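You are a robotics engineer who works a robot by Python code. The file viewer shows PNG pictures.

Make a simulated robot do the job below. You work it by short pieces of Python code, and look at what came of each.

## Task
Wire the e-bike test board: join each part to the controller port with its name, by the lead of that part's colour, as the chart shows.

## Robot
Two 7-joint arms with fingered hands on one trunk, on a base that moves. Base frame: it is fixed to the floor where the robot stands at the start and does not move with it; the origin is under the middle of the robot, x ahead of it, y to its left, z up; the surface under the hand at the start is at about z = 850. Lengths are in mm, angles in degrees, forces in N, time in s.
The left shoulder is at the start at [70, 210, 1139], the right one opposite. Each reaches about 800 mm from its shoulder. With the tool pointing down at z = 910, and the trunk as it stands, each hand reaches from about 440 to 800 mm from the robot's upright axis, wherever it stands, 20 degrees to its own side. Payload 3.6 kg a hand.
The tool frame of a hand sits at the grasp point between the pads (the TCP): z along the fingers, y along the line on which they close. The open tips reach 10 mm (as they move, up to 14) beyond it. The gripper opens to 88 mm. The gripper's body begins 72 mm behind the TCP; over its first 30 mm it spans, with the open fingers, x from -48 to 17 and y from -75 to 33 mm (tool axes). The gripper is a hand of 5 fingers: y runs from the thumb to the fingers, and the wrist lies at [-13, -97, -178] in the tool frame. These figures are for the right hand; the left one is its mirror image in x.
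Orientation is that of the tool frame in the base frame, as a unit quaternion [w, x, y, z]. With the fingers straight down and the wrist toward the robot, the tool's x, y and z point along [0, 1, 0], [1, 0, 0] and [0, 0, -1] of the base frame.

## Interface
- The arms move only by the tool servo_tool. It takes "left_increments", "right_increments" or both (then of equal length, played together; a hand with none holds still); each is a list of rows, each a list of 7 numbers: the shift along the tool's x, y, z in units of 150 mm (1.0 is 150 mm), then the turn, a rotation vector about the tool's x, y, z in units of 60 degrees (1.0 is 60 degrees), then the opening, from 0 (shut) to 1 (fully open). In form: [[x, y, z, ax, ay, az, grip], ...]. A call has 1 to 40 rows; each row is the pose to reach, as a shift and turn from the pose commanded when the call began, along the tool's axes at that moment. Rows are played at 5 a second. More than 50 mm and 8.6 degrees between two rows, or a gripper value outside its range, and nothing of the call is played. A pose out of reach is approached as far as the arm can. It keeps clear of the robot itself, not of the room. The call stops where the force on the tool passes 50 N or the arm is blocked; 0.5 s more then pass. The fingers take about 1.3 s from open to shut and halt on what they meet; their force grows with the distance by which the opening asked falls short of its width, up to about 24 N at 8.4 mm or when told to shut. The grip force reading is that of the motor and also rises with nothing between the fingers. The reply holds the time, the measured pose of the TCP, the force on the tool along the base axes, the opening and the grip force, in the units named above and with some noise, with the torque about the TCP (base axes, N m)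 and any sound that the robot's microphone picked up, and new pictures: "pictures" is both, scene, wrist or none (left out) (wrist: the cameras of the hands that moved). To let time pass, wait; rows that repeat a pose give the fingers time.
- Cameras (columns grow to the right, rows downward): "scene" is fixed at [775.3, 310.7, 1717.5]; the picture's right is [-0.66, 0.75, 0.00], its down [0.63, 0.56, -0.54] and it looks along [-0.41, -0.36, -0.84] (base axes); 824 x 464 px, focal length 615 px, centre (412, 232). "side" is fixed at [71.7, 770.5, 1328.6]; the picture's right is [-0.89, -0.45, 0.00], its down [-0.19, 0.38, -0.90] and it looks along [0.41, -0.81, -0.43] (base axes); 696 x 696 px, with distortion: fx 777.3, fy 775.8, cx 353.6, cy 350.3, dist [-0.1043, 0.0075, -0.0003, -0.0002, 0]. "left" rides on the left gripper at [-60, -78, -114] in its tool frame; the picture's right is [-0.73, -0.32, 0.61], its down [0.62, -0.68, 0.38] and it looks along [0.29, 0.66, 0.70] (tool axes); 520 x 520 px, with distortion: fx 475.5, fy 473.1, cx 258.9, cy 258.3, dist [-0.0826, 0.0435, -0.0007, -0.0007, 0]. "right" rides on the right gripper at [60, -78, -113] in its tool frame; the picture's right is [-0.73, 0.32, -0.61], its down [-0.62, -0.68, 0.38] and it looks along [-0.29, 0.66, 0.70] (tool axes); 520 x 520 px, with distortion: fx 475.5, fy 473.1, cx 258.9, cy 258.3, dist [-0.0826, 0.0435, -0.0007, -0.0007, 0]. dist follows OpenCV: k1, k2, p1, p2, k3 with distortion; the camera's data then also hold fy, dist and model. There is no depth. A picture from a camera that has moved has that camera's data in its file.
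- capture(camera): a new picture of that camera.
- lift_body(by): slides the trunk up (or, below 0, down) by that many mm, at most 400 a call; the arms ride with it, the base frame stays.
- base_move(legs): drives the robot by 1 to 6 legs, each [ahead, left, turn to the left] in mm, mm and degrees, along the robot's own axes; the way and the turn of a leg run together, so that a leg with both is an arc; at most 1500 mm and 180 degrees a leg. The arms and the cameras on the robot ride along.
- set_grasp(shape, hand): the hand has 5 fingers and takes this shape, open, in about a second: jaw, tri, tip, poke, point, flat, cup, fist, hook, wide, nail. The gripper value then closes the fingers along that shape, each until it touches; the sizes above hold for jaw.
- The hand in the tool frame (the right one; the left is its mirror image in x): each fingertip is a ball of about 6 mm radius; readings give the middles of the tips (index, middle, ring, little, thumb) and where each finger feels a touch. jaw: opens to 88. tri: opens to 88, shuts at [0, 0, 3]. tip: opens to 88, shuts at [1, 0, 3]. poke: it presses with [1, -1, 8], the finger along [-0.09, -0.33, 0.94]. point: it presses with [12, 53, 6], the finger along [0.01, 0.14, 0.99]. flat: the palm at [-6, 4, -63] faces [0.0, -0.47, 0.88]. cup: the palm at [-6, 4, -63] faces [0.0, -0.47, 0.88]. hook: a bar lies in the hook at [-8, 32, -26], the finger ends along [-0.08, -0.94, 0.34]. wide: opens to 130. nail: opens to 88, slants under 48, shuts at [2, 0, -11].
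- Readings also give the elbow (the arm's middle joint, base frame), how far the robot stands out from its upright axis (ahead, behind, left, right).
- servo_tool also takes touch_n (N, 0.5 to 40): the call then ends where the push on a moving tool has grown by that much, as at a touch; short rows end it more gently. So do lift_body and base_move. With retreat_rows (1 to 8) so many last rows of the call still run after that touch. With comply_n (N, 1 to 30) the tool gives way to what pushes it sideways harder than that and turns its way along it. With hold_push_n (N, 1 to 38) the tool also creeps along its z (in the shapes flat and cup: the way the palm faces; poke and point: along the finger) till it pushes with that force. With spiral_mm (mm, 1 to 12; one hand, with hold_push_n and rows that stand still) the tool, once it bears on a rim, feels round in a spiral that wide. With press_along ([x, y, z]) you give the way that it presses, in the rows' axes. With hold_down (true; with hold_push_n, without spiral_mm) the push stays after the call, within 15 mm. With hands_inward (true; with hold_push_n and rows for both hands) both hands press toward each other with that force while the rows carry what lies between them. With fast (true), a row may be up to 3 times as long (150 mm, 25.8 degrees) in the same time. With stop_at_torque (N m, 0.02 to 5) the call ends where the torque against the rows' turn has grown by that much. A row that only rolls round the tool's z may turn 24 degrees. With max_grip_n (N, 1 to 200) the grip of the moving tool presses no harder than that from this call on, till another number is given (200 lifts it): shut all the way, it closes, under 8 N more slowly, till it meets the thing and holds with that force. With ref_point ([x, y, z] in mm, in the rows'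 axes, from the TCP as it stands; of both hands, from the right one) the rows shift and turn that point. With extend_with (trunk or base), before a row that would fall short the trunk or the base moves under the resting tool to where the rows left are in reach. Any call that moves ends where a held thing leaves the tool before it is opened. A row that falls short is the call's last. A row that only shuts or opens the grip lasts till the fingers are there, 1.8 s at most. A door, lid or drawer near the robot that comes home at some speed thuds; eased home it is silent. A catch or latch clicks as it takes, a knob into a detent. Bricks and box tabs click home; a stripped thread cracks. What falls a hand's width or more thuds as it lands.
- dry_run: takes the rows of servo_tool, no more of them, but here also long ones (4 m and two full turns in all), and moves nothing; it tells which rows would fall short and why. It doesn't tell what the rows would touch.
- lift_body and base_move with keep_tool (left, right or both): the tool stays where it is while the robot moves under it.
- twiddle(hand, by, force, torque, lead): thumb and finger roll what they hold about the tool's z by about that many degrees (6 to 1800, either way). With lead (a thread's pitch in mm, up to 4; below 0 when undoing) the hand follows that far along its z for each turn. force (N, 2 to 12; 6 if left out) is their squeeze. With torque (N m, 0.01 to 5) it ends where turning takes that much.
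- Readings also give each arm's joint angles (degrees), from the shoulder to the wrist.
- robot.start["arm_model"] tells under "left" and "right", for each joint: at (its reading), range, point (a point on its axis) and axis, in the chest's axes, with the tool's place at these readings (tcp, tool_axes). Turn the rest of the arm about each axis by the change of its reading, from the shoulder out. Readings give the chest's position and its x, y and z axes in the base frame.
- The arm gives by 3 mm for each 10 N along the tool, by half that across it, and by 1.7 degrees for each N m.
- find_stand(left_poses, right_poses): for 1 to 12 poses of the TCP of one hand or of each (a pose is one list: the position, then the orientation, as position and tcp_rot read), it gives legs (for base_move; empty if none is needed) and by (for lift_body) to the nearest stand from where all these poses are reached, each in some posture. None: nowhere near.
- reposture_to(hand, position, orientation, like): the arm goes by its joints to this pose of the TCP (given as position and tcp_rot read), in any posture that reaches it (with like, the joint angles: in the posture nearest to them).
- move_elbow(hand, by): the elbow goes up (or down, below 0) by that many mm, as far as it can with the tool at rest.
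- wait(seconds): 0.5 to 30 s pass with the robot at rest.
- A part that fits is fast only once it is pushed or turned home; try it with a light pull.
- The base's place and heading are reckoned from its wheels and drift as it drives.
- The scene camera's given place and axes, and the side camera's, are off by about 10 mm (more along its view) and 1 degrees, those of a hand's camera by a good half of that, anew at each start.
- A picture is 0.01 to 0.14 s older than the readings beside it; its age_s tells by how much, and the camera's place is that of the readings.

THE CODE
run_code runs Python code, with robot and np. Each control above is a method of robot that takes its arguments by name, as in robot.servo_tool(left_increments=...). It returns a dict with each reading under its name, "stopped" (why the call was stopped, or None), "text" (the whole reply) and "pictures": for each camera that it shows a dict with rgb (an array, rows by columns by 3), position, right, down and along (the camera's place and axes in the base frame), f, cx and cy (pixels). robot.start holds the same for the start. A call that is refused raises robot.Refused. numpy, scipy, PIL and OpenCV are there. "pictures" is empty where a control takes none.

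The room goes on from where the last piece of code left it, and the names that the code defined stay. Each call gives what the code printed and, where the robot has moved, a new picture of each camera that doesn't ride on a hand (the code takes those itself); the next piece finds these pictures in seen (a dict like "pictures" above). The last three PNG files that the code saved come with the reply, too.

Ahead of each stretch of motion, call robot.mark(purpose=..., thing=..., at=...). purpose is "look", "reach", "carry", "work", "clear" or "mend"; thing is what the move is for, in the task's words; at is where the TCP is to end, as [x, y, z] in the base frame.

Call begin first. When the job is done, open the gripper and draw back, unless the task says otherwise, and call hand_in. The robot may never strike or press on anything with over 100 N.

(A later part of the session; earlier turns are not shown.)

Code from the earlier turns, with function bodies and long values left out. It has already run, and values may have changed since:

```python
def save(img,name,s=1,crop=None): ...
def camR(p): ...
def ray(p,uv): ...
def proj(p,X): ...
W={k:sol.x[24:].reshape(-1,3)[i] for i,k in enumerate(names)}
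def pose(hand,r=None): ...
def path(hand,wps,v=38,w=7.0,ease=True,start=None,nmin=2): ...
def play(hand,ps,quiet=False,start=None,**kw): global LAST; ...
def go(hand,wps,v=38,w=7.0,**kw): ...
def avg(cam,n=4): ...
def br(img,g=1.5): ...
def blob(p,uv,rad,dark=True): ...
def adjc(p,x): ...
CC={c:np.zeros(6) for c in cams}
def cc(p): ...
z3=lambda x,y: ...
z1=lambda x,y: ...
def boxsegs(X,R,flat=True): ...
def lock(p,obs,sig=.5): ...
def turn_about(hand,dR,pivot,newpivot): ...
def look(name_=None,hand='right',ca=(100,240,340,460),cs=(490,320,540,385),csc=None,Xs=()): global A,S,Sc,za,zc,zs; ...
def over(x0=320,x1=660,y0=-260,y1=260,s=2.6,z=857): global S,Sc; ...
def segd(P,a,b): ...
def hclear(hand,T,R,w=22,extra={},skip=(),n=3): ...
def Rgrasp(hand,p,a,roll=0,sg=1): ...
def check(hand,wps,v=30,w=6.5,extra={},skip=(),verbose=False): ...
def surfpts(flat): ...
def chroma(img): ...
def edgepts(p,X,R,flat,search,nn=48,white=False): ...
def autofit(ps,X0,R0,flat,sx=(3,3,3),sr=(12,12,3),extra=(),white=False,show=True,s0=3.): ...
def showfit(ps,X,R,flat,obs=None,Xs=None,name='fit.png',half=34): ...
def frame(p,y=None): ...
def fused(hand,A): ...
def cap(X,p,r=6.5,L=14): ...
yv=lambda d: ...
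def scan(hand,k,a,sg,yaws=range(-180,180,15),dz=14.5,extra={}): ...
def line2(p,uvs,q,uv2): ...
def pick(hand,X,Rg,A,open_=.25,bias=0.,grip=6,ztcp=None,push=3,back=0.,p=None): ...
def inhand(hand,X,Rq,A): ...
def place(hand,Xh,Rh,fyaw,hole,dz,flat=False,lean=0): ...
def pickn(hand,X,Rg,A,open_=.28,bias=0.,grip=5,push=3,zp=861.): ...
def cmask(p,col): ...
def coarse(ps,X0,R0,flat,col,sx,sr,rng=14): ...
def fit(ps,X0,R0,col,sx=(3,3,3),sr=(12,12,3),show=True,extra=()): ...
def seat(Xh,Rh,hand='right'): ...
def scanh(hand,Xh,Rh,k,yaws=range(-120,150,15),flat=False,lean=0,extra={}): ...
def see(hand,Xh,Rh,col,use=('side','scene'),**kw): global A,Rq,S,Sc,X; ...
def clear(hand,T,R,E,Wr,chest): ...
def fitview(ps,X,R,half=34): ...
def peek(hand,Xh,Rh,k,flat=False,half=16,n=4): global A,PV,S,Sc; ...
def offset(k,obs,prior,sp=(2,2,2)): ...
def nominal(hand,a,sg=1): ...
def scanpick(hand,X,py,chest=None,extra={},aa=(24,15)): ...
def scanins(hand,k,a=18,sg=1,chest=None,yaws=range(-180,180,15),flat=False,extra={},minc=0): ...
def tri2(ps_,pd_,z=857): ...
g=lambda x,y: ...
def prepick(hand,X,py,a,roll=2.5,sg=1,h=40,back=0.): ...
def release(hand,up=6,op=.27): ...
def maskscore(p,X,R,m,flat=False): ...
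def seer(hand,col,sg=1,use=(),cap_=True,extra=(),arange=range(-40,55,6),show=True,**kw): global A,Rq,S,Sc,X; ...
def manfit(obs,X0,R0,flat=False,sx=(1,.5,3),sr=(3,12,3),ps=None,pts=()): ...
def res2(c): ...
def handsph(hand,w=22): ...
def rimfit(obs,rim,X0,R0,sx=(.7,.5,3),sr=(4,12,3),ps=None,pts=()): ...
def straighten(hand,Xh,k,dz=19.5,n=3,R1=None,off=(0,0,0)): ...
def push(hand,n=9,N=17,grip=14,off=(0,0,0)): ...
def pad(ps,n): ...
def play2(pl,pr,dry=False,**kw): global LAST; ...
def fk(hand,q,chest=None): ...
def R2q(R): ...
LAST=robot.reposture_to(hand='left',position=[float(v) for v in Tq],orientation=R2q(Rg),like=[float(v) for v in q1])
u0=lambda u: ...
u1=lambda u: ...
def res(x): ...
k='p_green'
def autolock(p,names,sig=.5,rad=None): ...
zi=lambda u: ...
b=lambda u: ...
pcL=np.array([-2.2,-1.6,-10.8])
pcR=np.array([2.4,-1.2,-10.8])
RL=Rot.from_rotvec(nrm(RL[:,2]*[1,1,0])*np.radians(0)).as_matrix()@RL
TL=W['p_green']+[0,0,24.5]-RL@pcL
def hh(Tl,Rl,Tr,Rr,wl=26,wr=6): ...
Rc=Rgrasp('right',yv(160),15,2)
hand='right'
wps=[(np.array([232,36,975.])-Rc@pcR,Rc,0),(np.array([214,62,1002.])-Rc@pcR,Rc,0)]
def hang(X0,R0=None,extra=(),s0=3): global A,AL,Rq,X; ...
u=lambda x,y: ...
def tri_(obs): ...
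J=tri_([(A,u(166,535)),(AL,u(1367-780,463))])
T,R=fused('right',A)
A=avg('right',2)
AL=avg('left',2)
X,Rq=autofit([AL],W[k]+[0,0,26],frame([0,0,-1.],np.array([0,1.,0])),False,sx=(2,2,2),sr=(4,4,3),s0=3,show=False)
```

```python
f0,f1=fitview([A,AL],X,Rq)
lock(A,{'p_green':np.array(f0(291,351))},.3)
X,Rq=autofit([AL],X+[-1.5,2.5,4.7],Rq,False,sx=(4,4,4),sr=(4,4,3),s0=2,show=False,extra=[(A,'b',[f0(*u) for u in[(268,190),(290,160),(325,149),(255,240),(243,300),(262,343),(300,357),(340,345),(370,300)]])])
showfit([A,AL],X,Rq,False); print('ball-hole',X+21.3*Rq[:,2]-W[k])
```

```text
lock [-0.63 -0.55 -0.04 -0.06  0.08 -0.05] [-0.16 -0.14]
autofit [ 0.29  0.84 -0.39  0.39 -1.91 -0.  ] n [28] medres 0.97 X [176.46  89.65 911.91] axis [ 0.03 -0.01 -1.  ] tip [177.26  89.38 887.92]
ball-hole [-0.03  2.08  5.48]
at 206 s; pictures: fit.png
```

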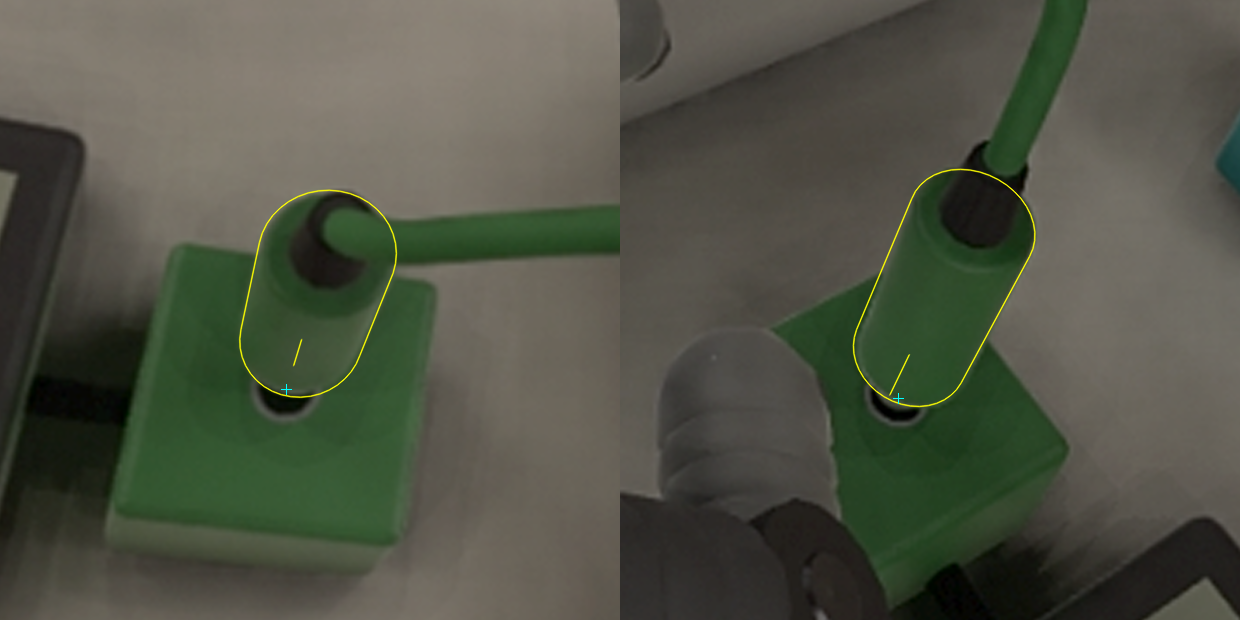

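```python
Tr,Rr=pose('right'); Tl,Rl=pose('left')
pr=[(Tr+[0,-1.8,-1],Rr,0),(Tr+[0,-1.8,-3],Rr,0),(Tr+[0,-1.8,-5.5],Rr,0),(Tr+[0,-1.8,-8],Rr,0)]
Tm=TL-RL[:,2]*20
pl=[(Tl+(Tm-Tl)*f,RL,.33) for f in(.2,.55,.85,1)]
robot.mark(purpose='reach',thing='second green plug, to push it in',at=list(TL))
play2(pl,pr)
A=avg('right',2);AL=avg('left',2); autolock(AL,['p_teal','c_yellow','c_white','c_purple','c_teal','c_pink'])
X,Rq=autofit([AL],W[k]+[0,0,21],frame([0,0,-1.],np.array([0,1.,0])),False,sx=(.7,.7,4),sr=(8,8,3),s0=3,show=False)
showfit([A,AL],X,Rq,False); print('ball-hole',X+21.3*Rq[:,2]-W[k])
```

```text
t 207.6 left pos [180.9, 94.3, 913.3] F [0.3, 0.6, 0.0] M [0.01, -0.01, -0.03] w 28.5 gf 0.1 q [-31.2, 53.5, -41.8, 116.6, 44.8, -0.2, 27.7] chest 1382.2 stopped None
   > left joints allow a turn about the tool's z of: [280.0, -70.0]
   > right joints allow a turn about the tool's z of: [30.0, -180.0]
t 207.6 right pos [217.2, 76.0, 963.3] F [1.5, -0.1, -0.4] M [0.02, -0.01, 0.0] w 0.1 gf 3.5 q [10.5, 22.1, -65.5, 120.3, 31.4, -67.7, 5.3] chest 1382.2 stopped None
   > left joints allow a turn about the tool's z of: [280.0, -70.0]
   > right joints allow a turn about the tool's z of: [30.0, -180.0]
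p_teal [ 1.6 -4.5] c_yellow [ 3.3 -4.4] c_white [ 2.3 -4.6] c_purple [ 2.4 -3.6] c_teal [ 2.2 -3.1] c_pink [ 2.2 -2.8] lock [-0.8   1.48 -0.53  0.2   0.11  0.15] [ 0.75  0.06 -1.41  0.28  0.17  1.34 -0.11 -0.17  0.02 -0.23  0.05 -0.59]
autofit [ -0.06   0.01   1.97  -1.55 -12.73   0.  ] n [17] medres 0.52 X [177.26  87.34 904.17] axis [ 0.22  0.03 -0.98] tip [182.54  87.99 880.77]
ball-hole [ 4.76  0.58 -1.74]
at 208 s; pictures: scene, side, fit.png
```

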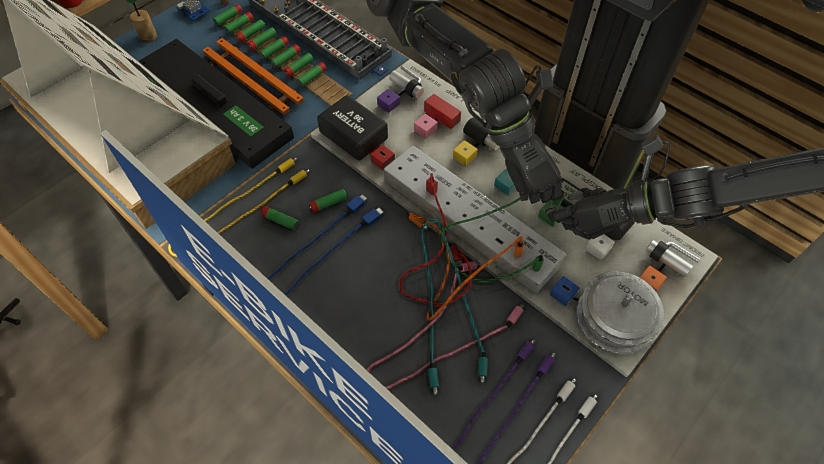

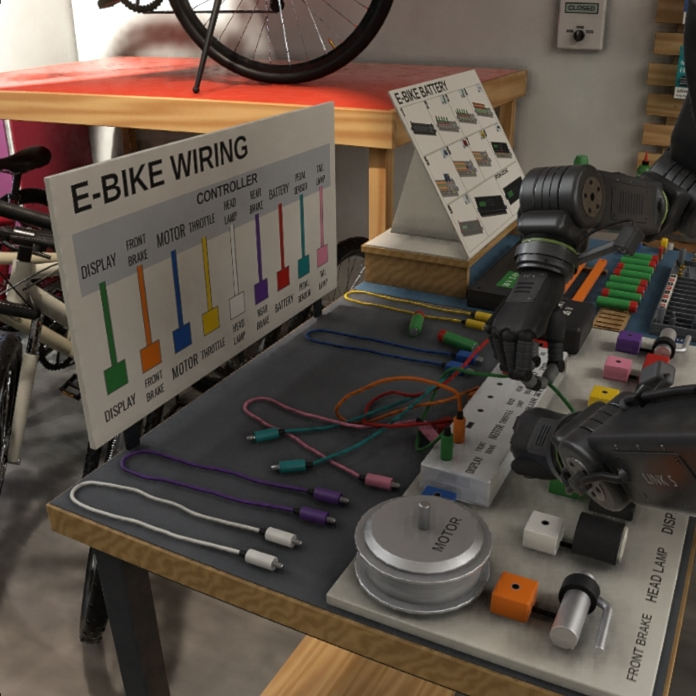

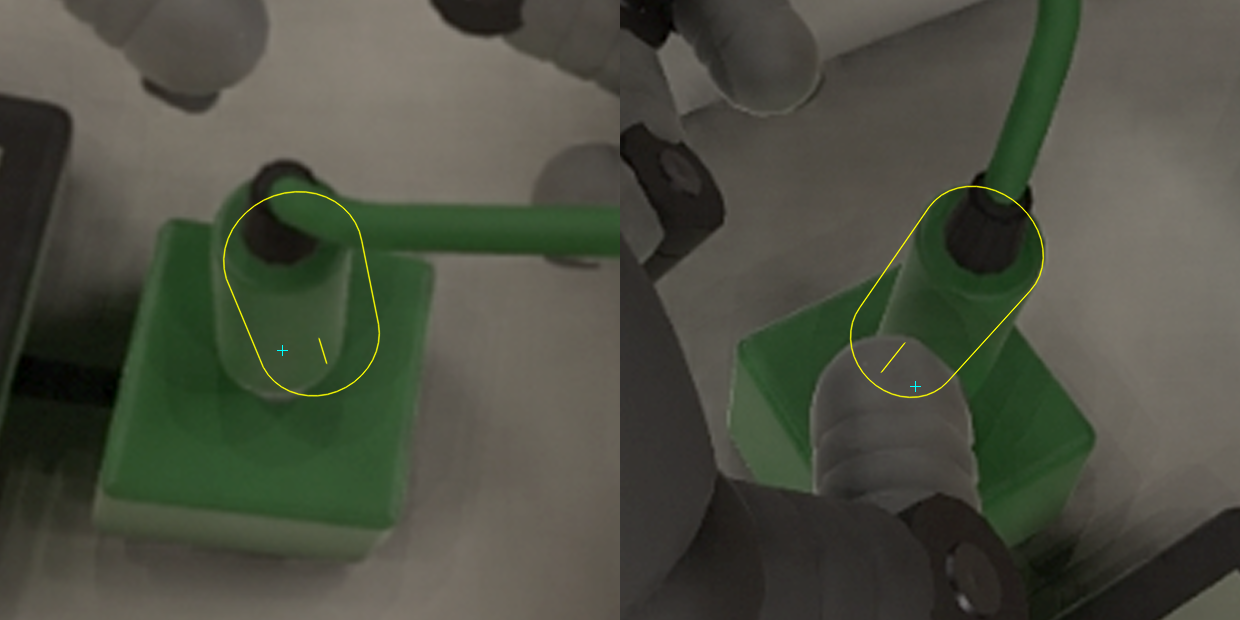

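```python
def handerr(p,pc):
    """true minus read position of a tool point, from a locked hand picture"""
    q0=adjc(p,CC[p['cam']]); q1=cc(p); P=p['T']+p['R']@pc
    return q1['position']+camR(q1).T@(camR(q0)@(P-q0['position']))-P
e=handerr(AL,pcL); print(e, fused('left',AL)[0]-pose('left')[0])
hand='left'; Tl,Rl=fused('left',AL)
Tg=W[k]+[-1,0,23]-RL@pcL-e*.7
play(hand,[(Tl+(Tg-Tl)*.45,RL,.3),(Tl+(Tg-Tl)*.85,RL,.26),(Tg,RL,.24),(Tg,RL,0)],start=(Tl,Rl),max_grip_n=6)
print(LAST['left_fingertips'])
A=avg('right',2);AL=avg('left',2); showfit([A,AL],W[k]+[0,0,20],frame([0,0,-1.],np.array([0,1.,0])),False)
```

```text
[-1.1   1.69 -1.14] [0.55 0.03 1.23]
t 210.0 left pos [176.5, 80.0, 899.5] F [-0.6, 0.4, 0.6] M [-0.01, -0.02, 0.02] w 7.1 gf 2.9 q [-30.3, 49.3, -42.9, 113.8, 43.4, -1.6, 26.5] chest 1382.2 stopped None
   > left_touch: [[-0.5, 5.1, -7.1], -, -, -, [-2.5, -6.7, -12.5]]
   > left joints allow a turn about the tool's z of: [210.0, -80.0]
[[-2.8, 8.6, -9.9], [6.6, -3.2, -45.3], [21.2, -5.9, -50.4], [29.4, -7.1, -55.0], [-2.1, -12.1, -11.8]]
at 210 s; pictures: scene, side, fit.png
```

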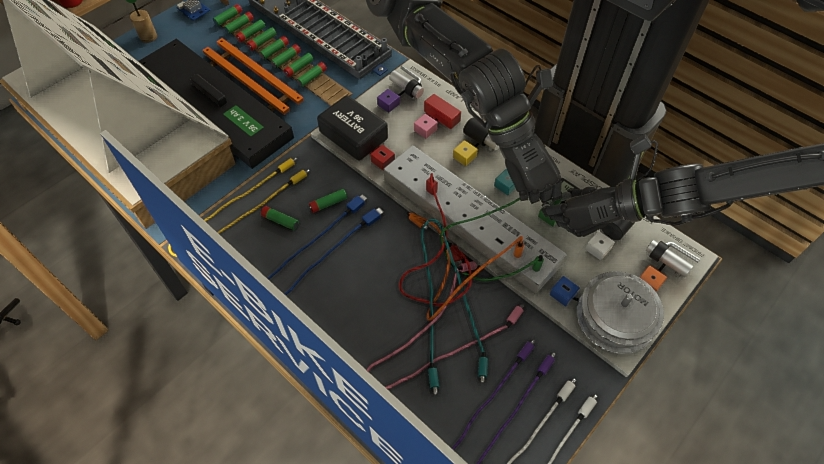

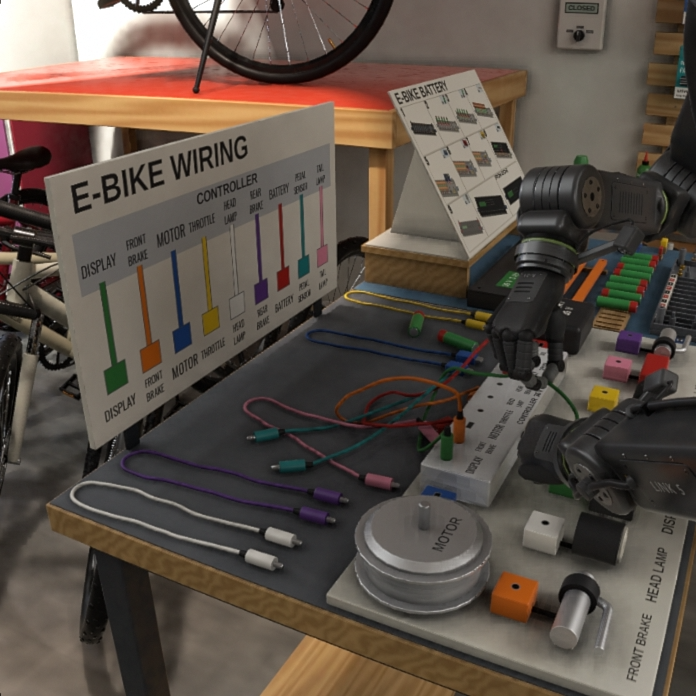

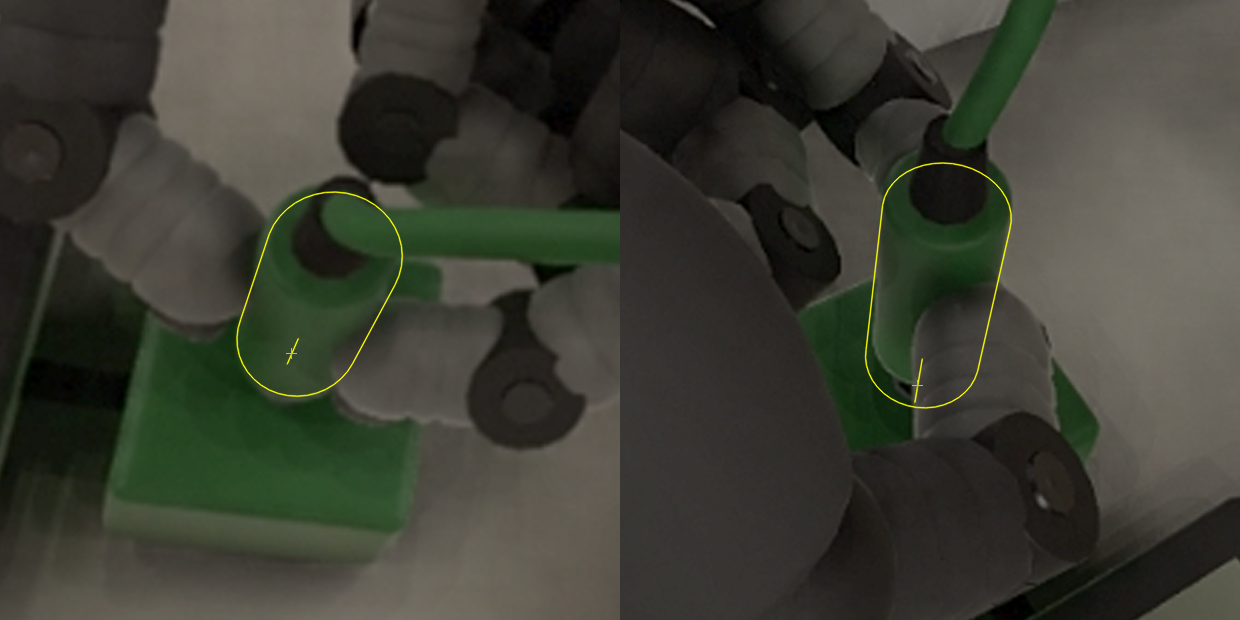

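```python
robot.mark(purpose='work',thing='green plug into the DISPLAY part',at=[176.5,80,890])
T0,R0=pose(hand)
play(hand,[(T0+[0,0,-1.5],R0,0),(T0+[0,0,-3],R0,0)],max_grip_n=10,touch_n=5)
ok=push(hand,8,N=18,grip=24); print(ok,LAST['left_fingertips'])
A=avg('right',2);AL=avg('left',2); showfit([A,AL],W[k]+[0,0,14.4],frame([0,0,-1.],np.array([0,1.,0])),False)
```

```text
t 211.1 left pos [175.8, 79.4, 896.0] F [0.7, -1.0, 3.2] M [0.0, 0.01, -0.01] w 7.5 gf 8.5 q [-29.7, 49.3, -43.7, 113.2, 43.5, -0.9, 26.5] chest 1382.2 stopped None
   > left_touch: [[0.4, 4.0, -7.4], -, -, -, [-1.8, -7.8, -12.2]]
   > left joints allow a turn about the tool's z of: [210.0, -80.0]
t 212.9 left pos [176.5, 77.4, 889.9] F [-0.2, -8.0, 14.4] M [0.15, -0.01, -0.01] w 0.0 gf 23.9 q [-28.1, 48.9, -45.4, 111.5, 43.7, 0.0, 26.6] chest 1382.1 stopped None
   > left_mean force: [0.23, -6.01, 11.06]
   > left_touch: [-, [3.0, -1.5, -31.1], -, -, -]
   > right_mean force: [-0.1, 0.6, -0.99]
   > left joints allow a turn about the tool's z of: [210.0, -70.0]
False [[-4.3, 1.2, -10.9], [7.9, -2.0, -49.6], [21.1, -4.0, -54.6], [31.2, -5.0, -58.8], [-4.7, -4.6, -11.8]]
at 213 s; pictures: scene, side, fit.png
```

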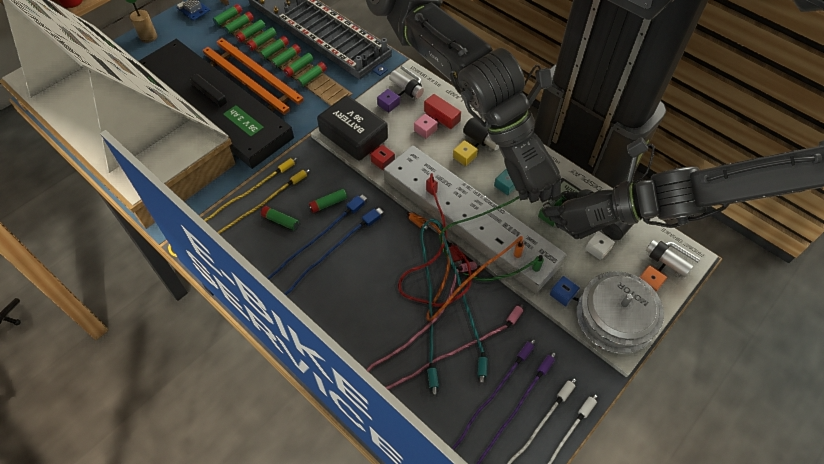

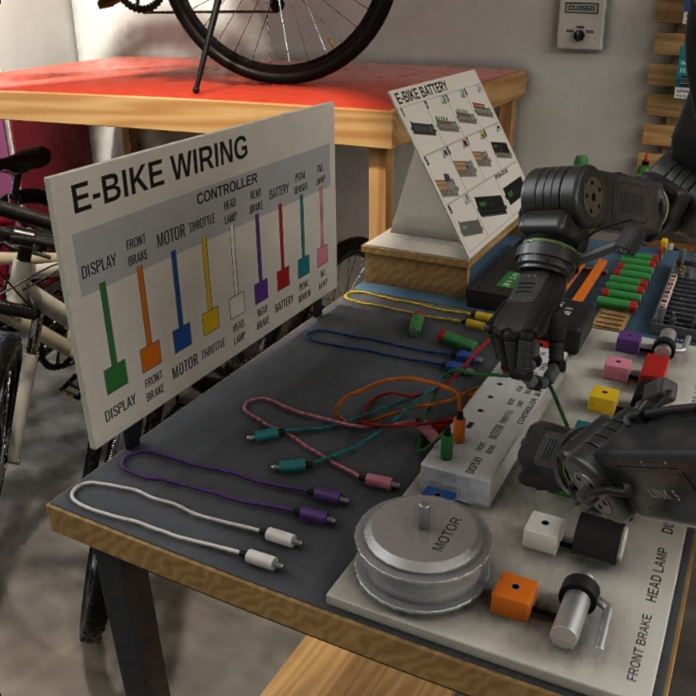

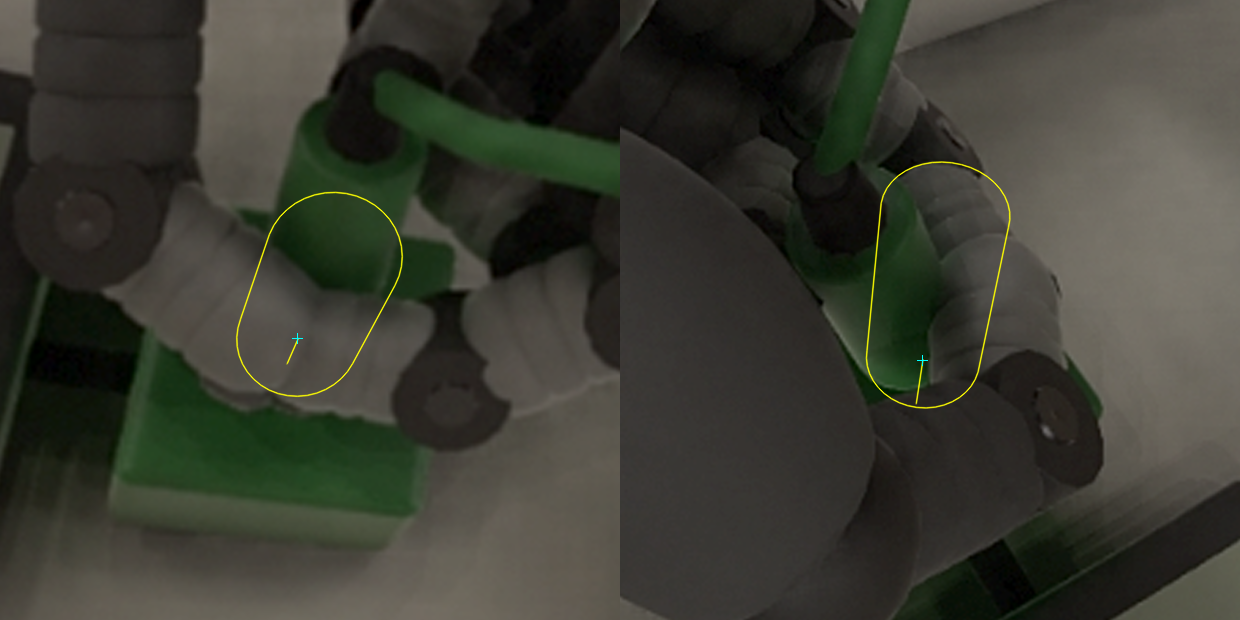

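```python
robot.mark(purpose='mend',thing='green plug slipped behind the fingertips',at=[176.5,82,901])
T0,R0=pose(hand)
play(hand,[(T0+[0,1,5],R0,0.05),(T0+[0,3,10],R0,.26),(T0+[0,6,14],R0,.28)],max_grip_n=6)
A=avg('right',2);AL=avg('left',2); showfit([A,AL],W[k]+[0,0,20],frame([0,0,-1.],np.array([0,1.,0])),False)
```

```text
t 214.7 left pos [176.9, 86.1, 899.8] F [0.4, -0.3, -0.2] M [0.0, 0.01, 0.01] w 25.7 gf 0.1 q [-30.2, 50.7, -43.3, 114.0, 43.9, -0.6, 26.9] chest 1381.8 stopped None
   > left joints allow a turn about the tool's z of: [270.0, -80.0]
at 215 s; pictures: scene, side, fit.png
```

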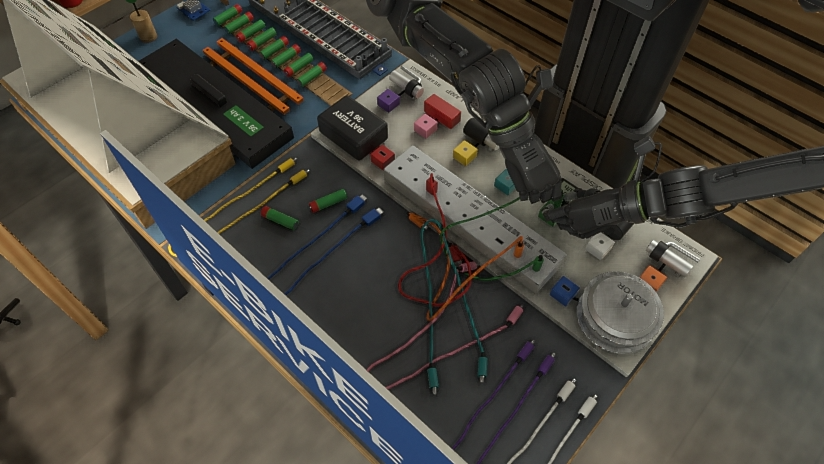

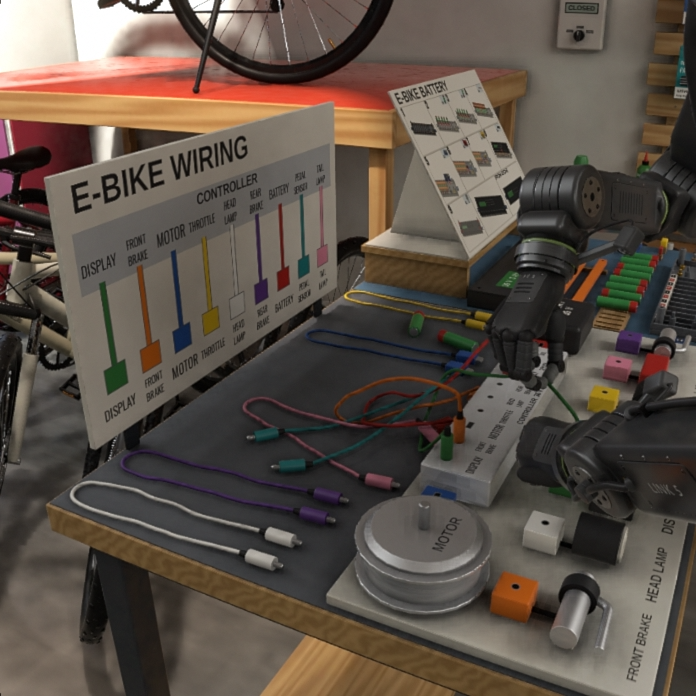

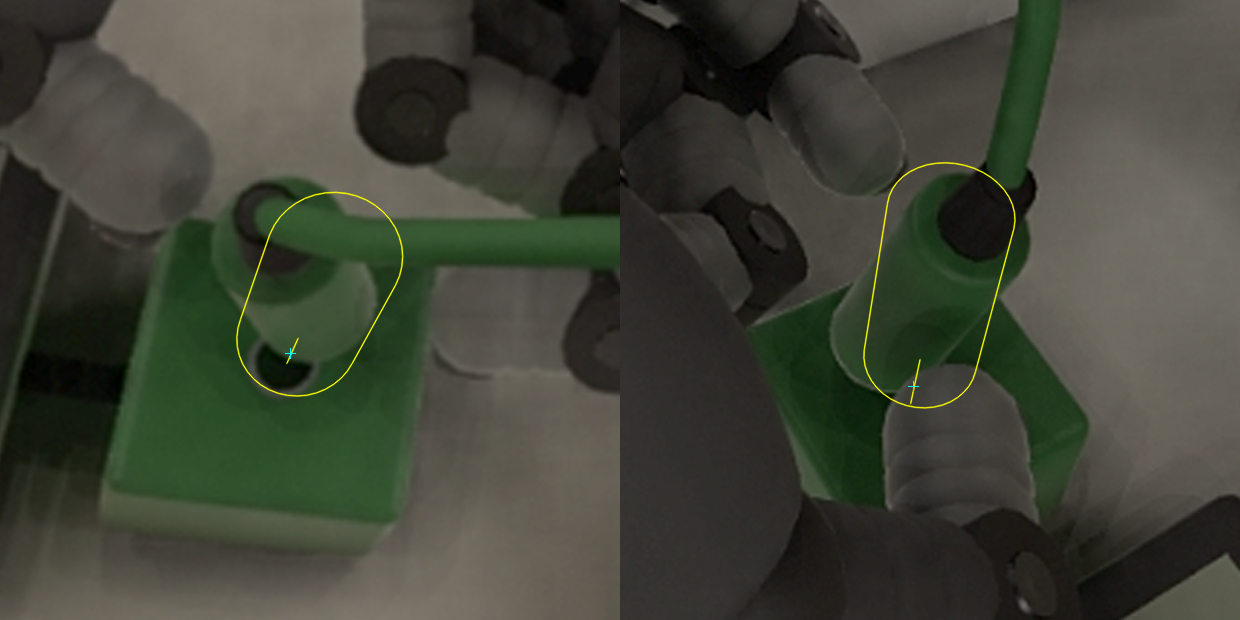

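```python
Tr,Rr=pose('right')
play('right',[(Tr+[0,0,4],Rr,0),(Tr+[0,0,8],Rr,0),(Tr+[0,0,9],Rr,0)])
A=avg('right',2);AL=avg('left',2); autolock(AL,['p_teal','c_yellow','c_white','c_purple','c_teal','c_pink'])
X=W[k]+[0,0,26]; Rq=frame([0,0,-1.],np.array([0,1.,0])); showfit([A,AL],X,Rq,False); f0,f1=fitview([A,AL],X,Rq)
```

```text
t 216.1 right pos [216.8, 75.9, 973.1] F [0.4, -0.3, -1.4] M [0.0, 0.05, 0.0] w 0.1 gf 2.9 q [10.8, 22.0, -65.3, 121.7, 31.6, -69.1, 6.0] chest 1381.8 stopped None
   > right joints allow a turn about the tool's z of: [30.0, -180.0]
p_teal [-1.  -2.2] c_yellow [ 1.1 -2. ] c_white [-5.5 -1. ] c_purple [ 0.4 -1.5] c_teal [ 0.2 -1.3] c_pink [ 0.3 -1.1] lock [0.74 0.68 0.18 0.03 0.05 0.01] [-0.16  0.88 -4.16  0.78  9.36 -1.2  -2.19  0.04 -1.48 -0.07 -1.33 -0.44]
at 216 s; pictures: scene, side, fit.png
```

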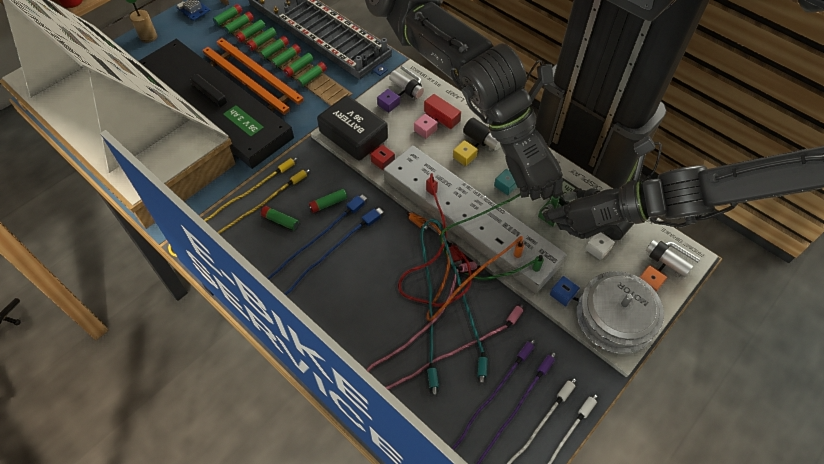

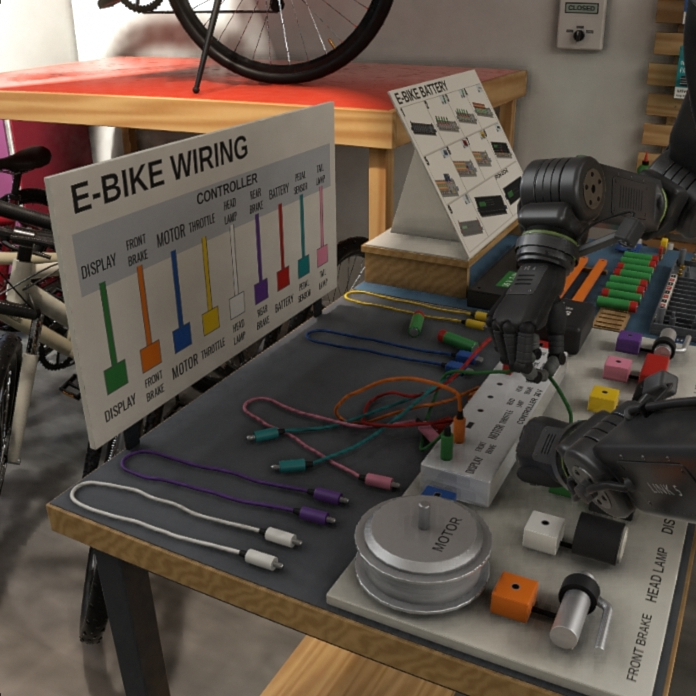

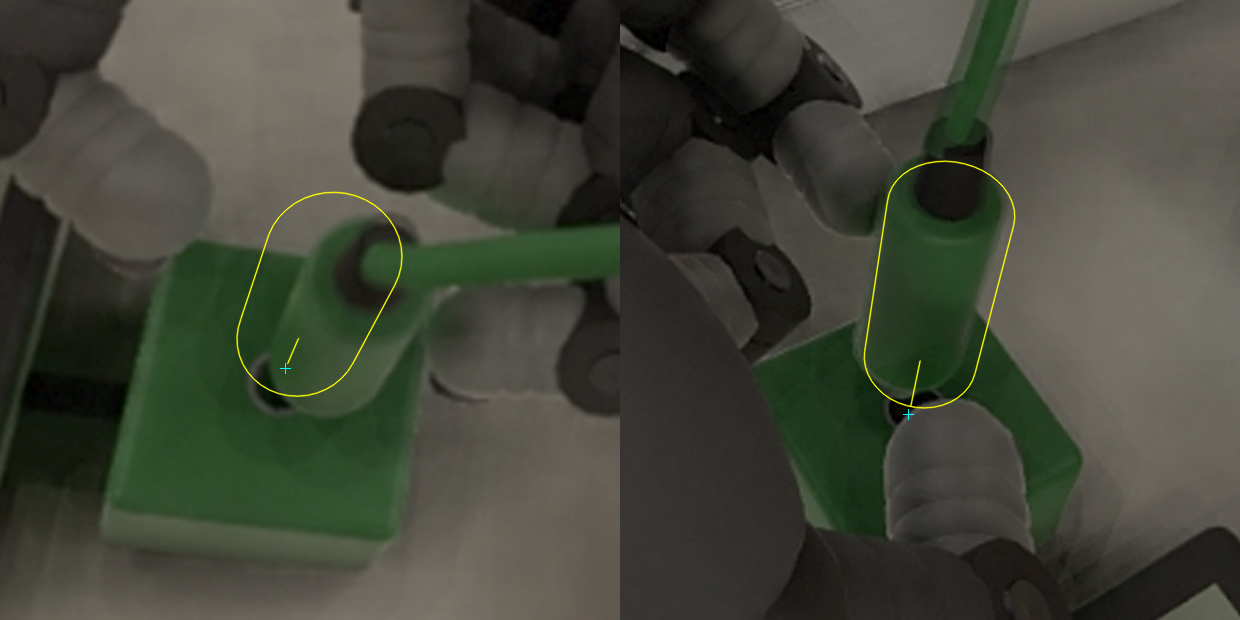

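```python
import time
time.sleep(1.0)
A=avg('right',2);AL=avg('left',2); autolock(AL,['p_teal','c_purple','c_teal','c_pink'])
lock(A,{'p_green':np.array(f0(279,382))},.3)
X,Rq=autofit([AL,A],W[k]+[4,-1,26],frame([0,0,-1.],np.array([0,1.,0])),False,sx=(4,4,4),sr=(3,3,3),s0=3,show=True); print('ball-hole',X+21.3*Rq[:,2]-W[k]); f1,f0=fitview([AL,A],X,Rq)
```

```text
p_teal [-0.8 -2.3] c_purple [ 0.5 -1.6] c_teal [ 0.3 -1.4] c_pink [ 0.3 -1.2] lock [ 0.18  0.67 -0.43  0.09  0.05  0.08] [ 0.83  0.42 -0.6  -0.01 -0.24  0.07 -0.22 -0.24]
lock [ 0.36 -0.96  0.41 -0.13 -0.06 -0.03] [ 0.1  -0.26]
autofit [ 0.79  0.66  0.22 -2.81  4.21  0.  ] n [20, 14] medres 1.1 X [180.4   86.99 910.92] axis [-0.07  0.05 -1.  ] tip [178.64  88.16 887.01]
ball-hole [1.64 0.7  4.56]
at 218 s; pictures: fit.png
```

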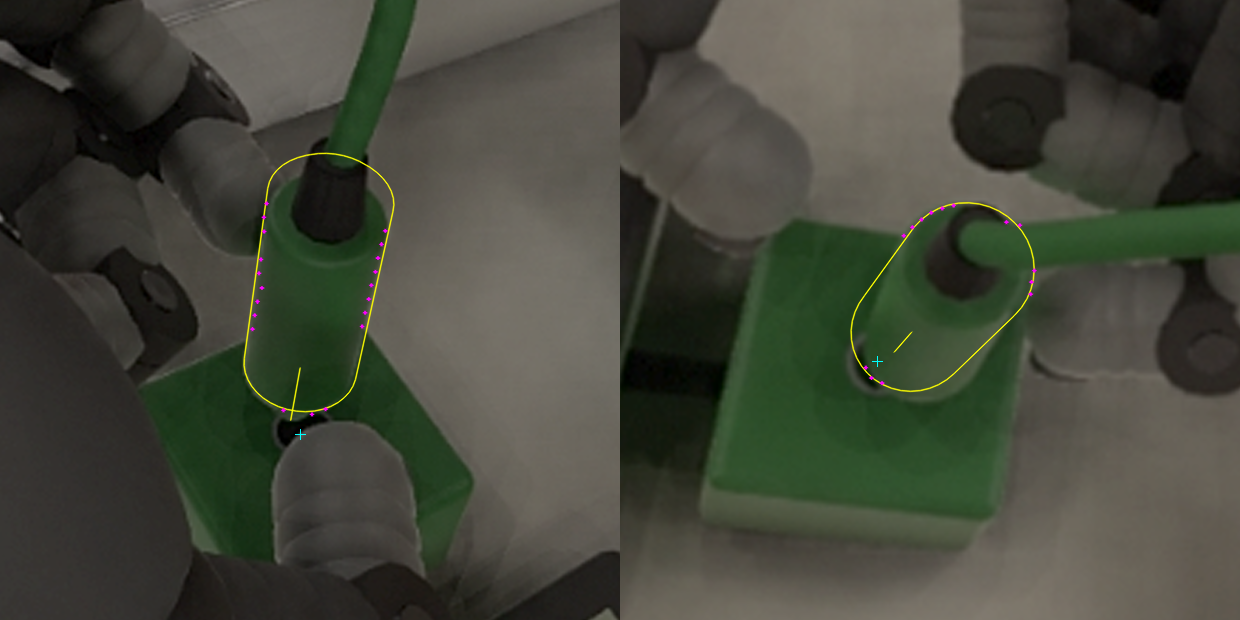

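```python
X,Rq=manfit([(AL,'b',[f1(*u) for u in[(266,215),(257,300),(247,360),(265,402),(305,413),(345,395),(364,320),(385,225)]]),(A,'b',[f0(*u) for u in[(905,235),(940,207),(1033,272),(1020,305),(985,350),(955,392),(920,400),(882,383),(865,345)]])],
   W[k]+[3.5,0,25],frame([0,0,-1.],np.array([0,1.,0])),sx=(3,3,3),sr=(2,2,3),ps=[AL,A],pts=[(AL,f1(328,216),-14.4,1),(A,f0(960,266),-14.4,1)])
print('ball-hole',X+21.3*Rq[:,2]-W[k])
```

```text
manfit [-0.19 -0.45  0.99 -0.46  1.36  0.  ] res [-3.3 -5.  -3.5 -0.   0.2  1.  -1.1 -1.5  0.   0.5  1.8  0.7 -0.9  1.3 -1.4 -4.  -4.3 -0.5 -4.   1.3 -0.1] X [180.88  86.88 909.15] axis [-0.02  0.01 -1.  ] tip [180.31  87.07 885.16]
ball-hole [ 3.18 -0.28  2.72]
at 218 s; pictures: fit.png
```

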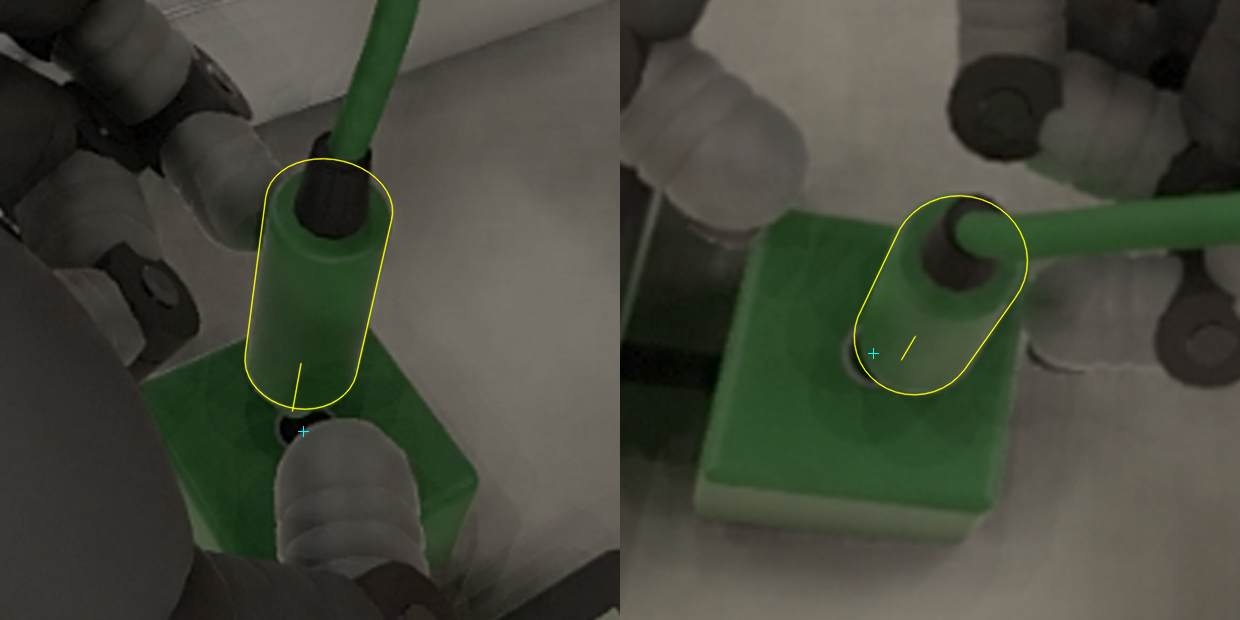

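```python
Tr,Rr=fused('right',A); Tl,Rl=fused('left',AL)
Tr0=pose('right')[0]; Tl0=pose('left')[0]
Tg=np.array([177.0,80.7,899.3])
pr=[(Tr0+[-2,.2,1],Rr,0),(Tr0+[-3.5,.3,1],Rr,0),(Tr0+[-3.5,.3,1],Rr,0),(Tr0+[-3.5,.3,-2],Rr,0),(Tr0+[-3.2,.3,-5.5],Rr,0)]
pl=[(Tl0+(Tg-Tl)*f,RL,.28) for f in(0,.2,.55,.85,1)]
play2(pl,pr)
A=avg('right',2);AL=avg('left',2); autolock(AL,['p_teal','c_purple','c_teal','c_pink'])
X=W[k]+[0,0,22]; Rq=frame([0,0,-1.],np.array([0,1.,0])); showfit([AL,A],X,Rq,False); f1,f0=fitview([AL,A],X,Rq)
```

```text
t 219.5 left pos [176.5, 80.0, 899.2] F [0.1, 0.2, 0.6] M [0.0, -0.02, 0.03] w 25.7 gf 0.1 q [-30.3, 49.4, -42.9, 113.8, 43.4, -1.5, 26.5] chest 1381.8 stopped None
   > left joints allow a turn about the tool's z of: [210.0, -80.0]
   > right joints allow a turn about the tool's z of: [30.0, -180.0]
t 219.5 right pos [214.5, 76.2, 967.8] F [-0.3, 0.2, -0.3] M [0.02, 0.0, -0.01] w 0.1 gf 2.7 q [10.3, 22.1, -65.7, 121.1, 31.0, -68.3, 5.8] chest 1381.8 stopped None
   > left joints allow a turn about the tool's z of: [210.0, -80.0]
   > right joints allow a turn about the tool's z of: [30.0, -180.0]
p_teal [-2.9 -2.7] c_purple [-0.6 -1.5] c_teal [-0.8 -1.3] c_pink [-0.8 -1.1] lock [ 0.68  0.78 -0.8   0.09  0.01  0.11] [ 1.31  0.62 -0.77 -0.22 -0.37  0.01 -0.29 -0.17]
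at 219 s; pictures: scene, side, fit.png
```

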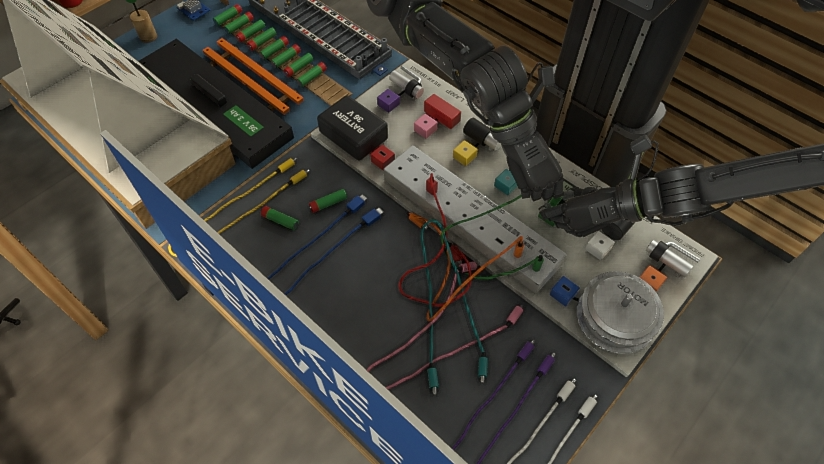

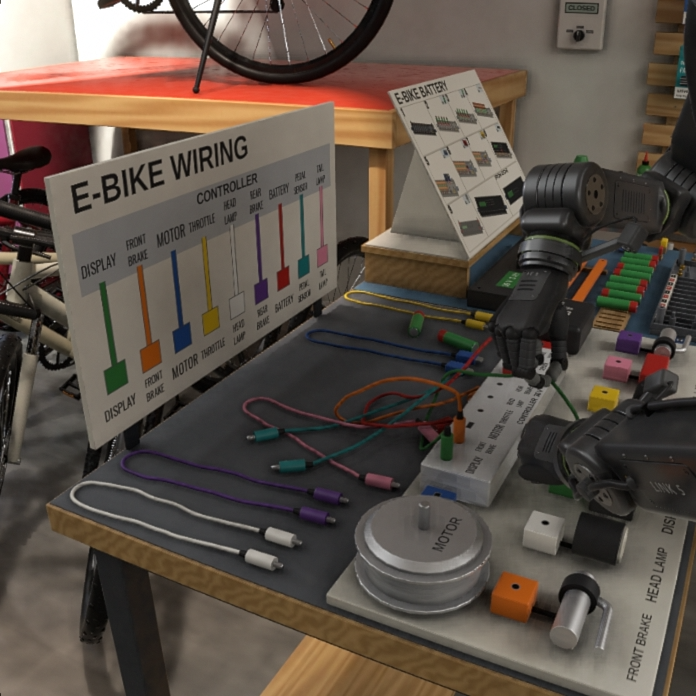

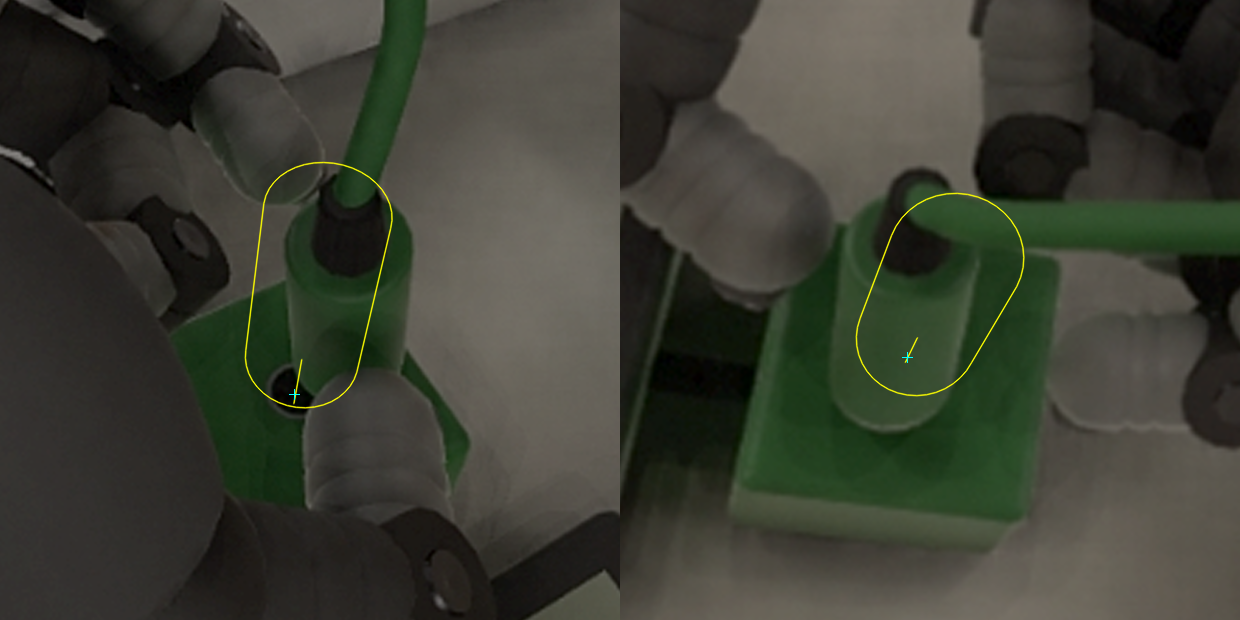

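```python
Aprev=A
A=avg('right',2);AL=avg('left',2); lock(AL,{'p_green':np.array(f1(294,391)),**{k_:blob(AL,proj(cc(AL),W[k_]),5) for k_ in('p_teal','c_purple','c_teal','c_pink')}})
A['e']=np.array([0.36,-0.96,0.41,-0.13,-0.06,-0.03])
X,Rq=manfit([(AL,'b',[f1(*u) for u in[(287,250),(290,320),(294,365),(411,250),(408,310),(403,365),(395,208),(300,212)]]),(A,'b',[f0(*u) for u in[(845,225),(837,290),(833,380),(850,418),(890,431),(935,412),(955,365),(975,270)]])],
   W[k]+[-3,-3,24],frame([0,0,-1.],np.array([0,1.,0])),sx=(3,3,3),sr=(8,8,3),ps=[AL,A],pts=[(AL,f1(349,248),-14.4,1),(A,f0(911,248),-14.4,1)])
print('ball-hole',X+21.3*Rq[:,2]-W[k]); e=handerr(AL,pcL); print(e)
tp=AL['T']+AL['tips'][[0,4]]@AL['R'].T+e; print(tp,tp.mean(0))
```

```text
lock [ 0.48  1.26 -0.36 -0.   -0.    0.19] [ 1.11  2.14 -1.66 -2.12 -0.43 -0.54  0.47  0.25  0.68  0.28]
manfit [ 0.19  1.25 -0.53  8.21 -5.08  0.13] res [-0.9 -4.  -3.6 -3.9  1.3  5.8 -9.9 -6.7  0.2 -2.5 -4.6 -2.  -1.  -0.2  0.1  0.1  1.6 -8.8 -0.9  0.6] X [174.    85.58 909.67] axis [ 0.09 -0.14 -0.99] tip [176.12  82.15 886.01]
ball-hole [-1.31 -4.79  3.53]
[-1.32  0.04 -0.59]
[[194.5   81.46 907.17]
 [158.36  90.72 906.79]] [176.43  86.09 906.98]
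at 219 s; pictures: fit.png
```

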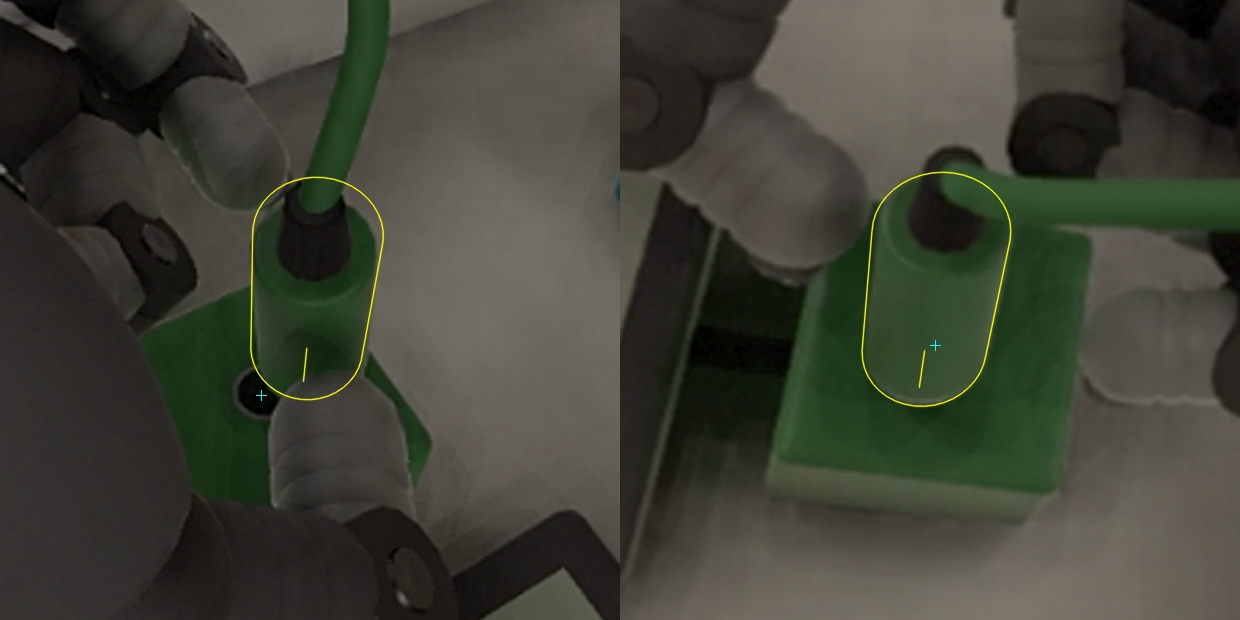

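```python
hand='left'; Tl,Rl=pose(hand); T1=Tl+[-1.5,-.6,3]
play(hand,[(T1,Rl,.24),(T1,Rl,0)],max_grip_n=5); print(LAST['left_fingertips'])
A=avg('right',2);AL=avg('left',2); autolock(AL,['p_teal','c_purple','c_teal','c_pink'])
X=AL['T']+AL['R']@pcL+handerr(AL,pcL)+[0,0,-1]; showfit([AL,A],X,Rq,False); f1,f0=fitview([AL,A],X,Rq)
```

```text
t 221.2 left pos [176.5, 78.3, 901.3] F [-0.3, 0.1, 0.7] M [-0.01, 0.01, -0.03] w 8.0 gf 4.8 q [-31.1, 49.2, -42.2, 114.5, 43.2, -2.0, 26.4] chest 1381.8 stopped None
   > left_touch: [[-1.8, 3.5, -8.5], -, -, -, [-3.7, -9.7, -11.4]]
   > left joints allow a turn about the tool's z of: [210.0, -80.0]
[[-3.3, 7.8, -9.7], [7.2, -3.4, -44.5], [21.0, -6.4, -51.2], [29.7, -6.7, -56.2], [-2.0, -13.1, -11.7]]
p_teal [-2.8 -3.5] c_purple [-1.3 -3.1] c_teal [-1.  -2.6] c_pink [-0.9 -2.2] lock [ 0.82  0.96 -0.26  0.17 -0.02  0.09] [ 0.99  0.21 -0.19  0.48 -0.34  0.13 -0.41 -0.32]
at 221 s; pictures: scene, side, fit.png
```

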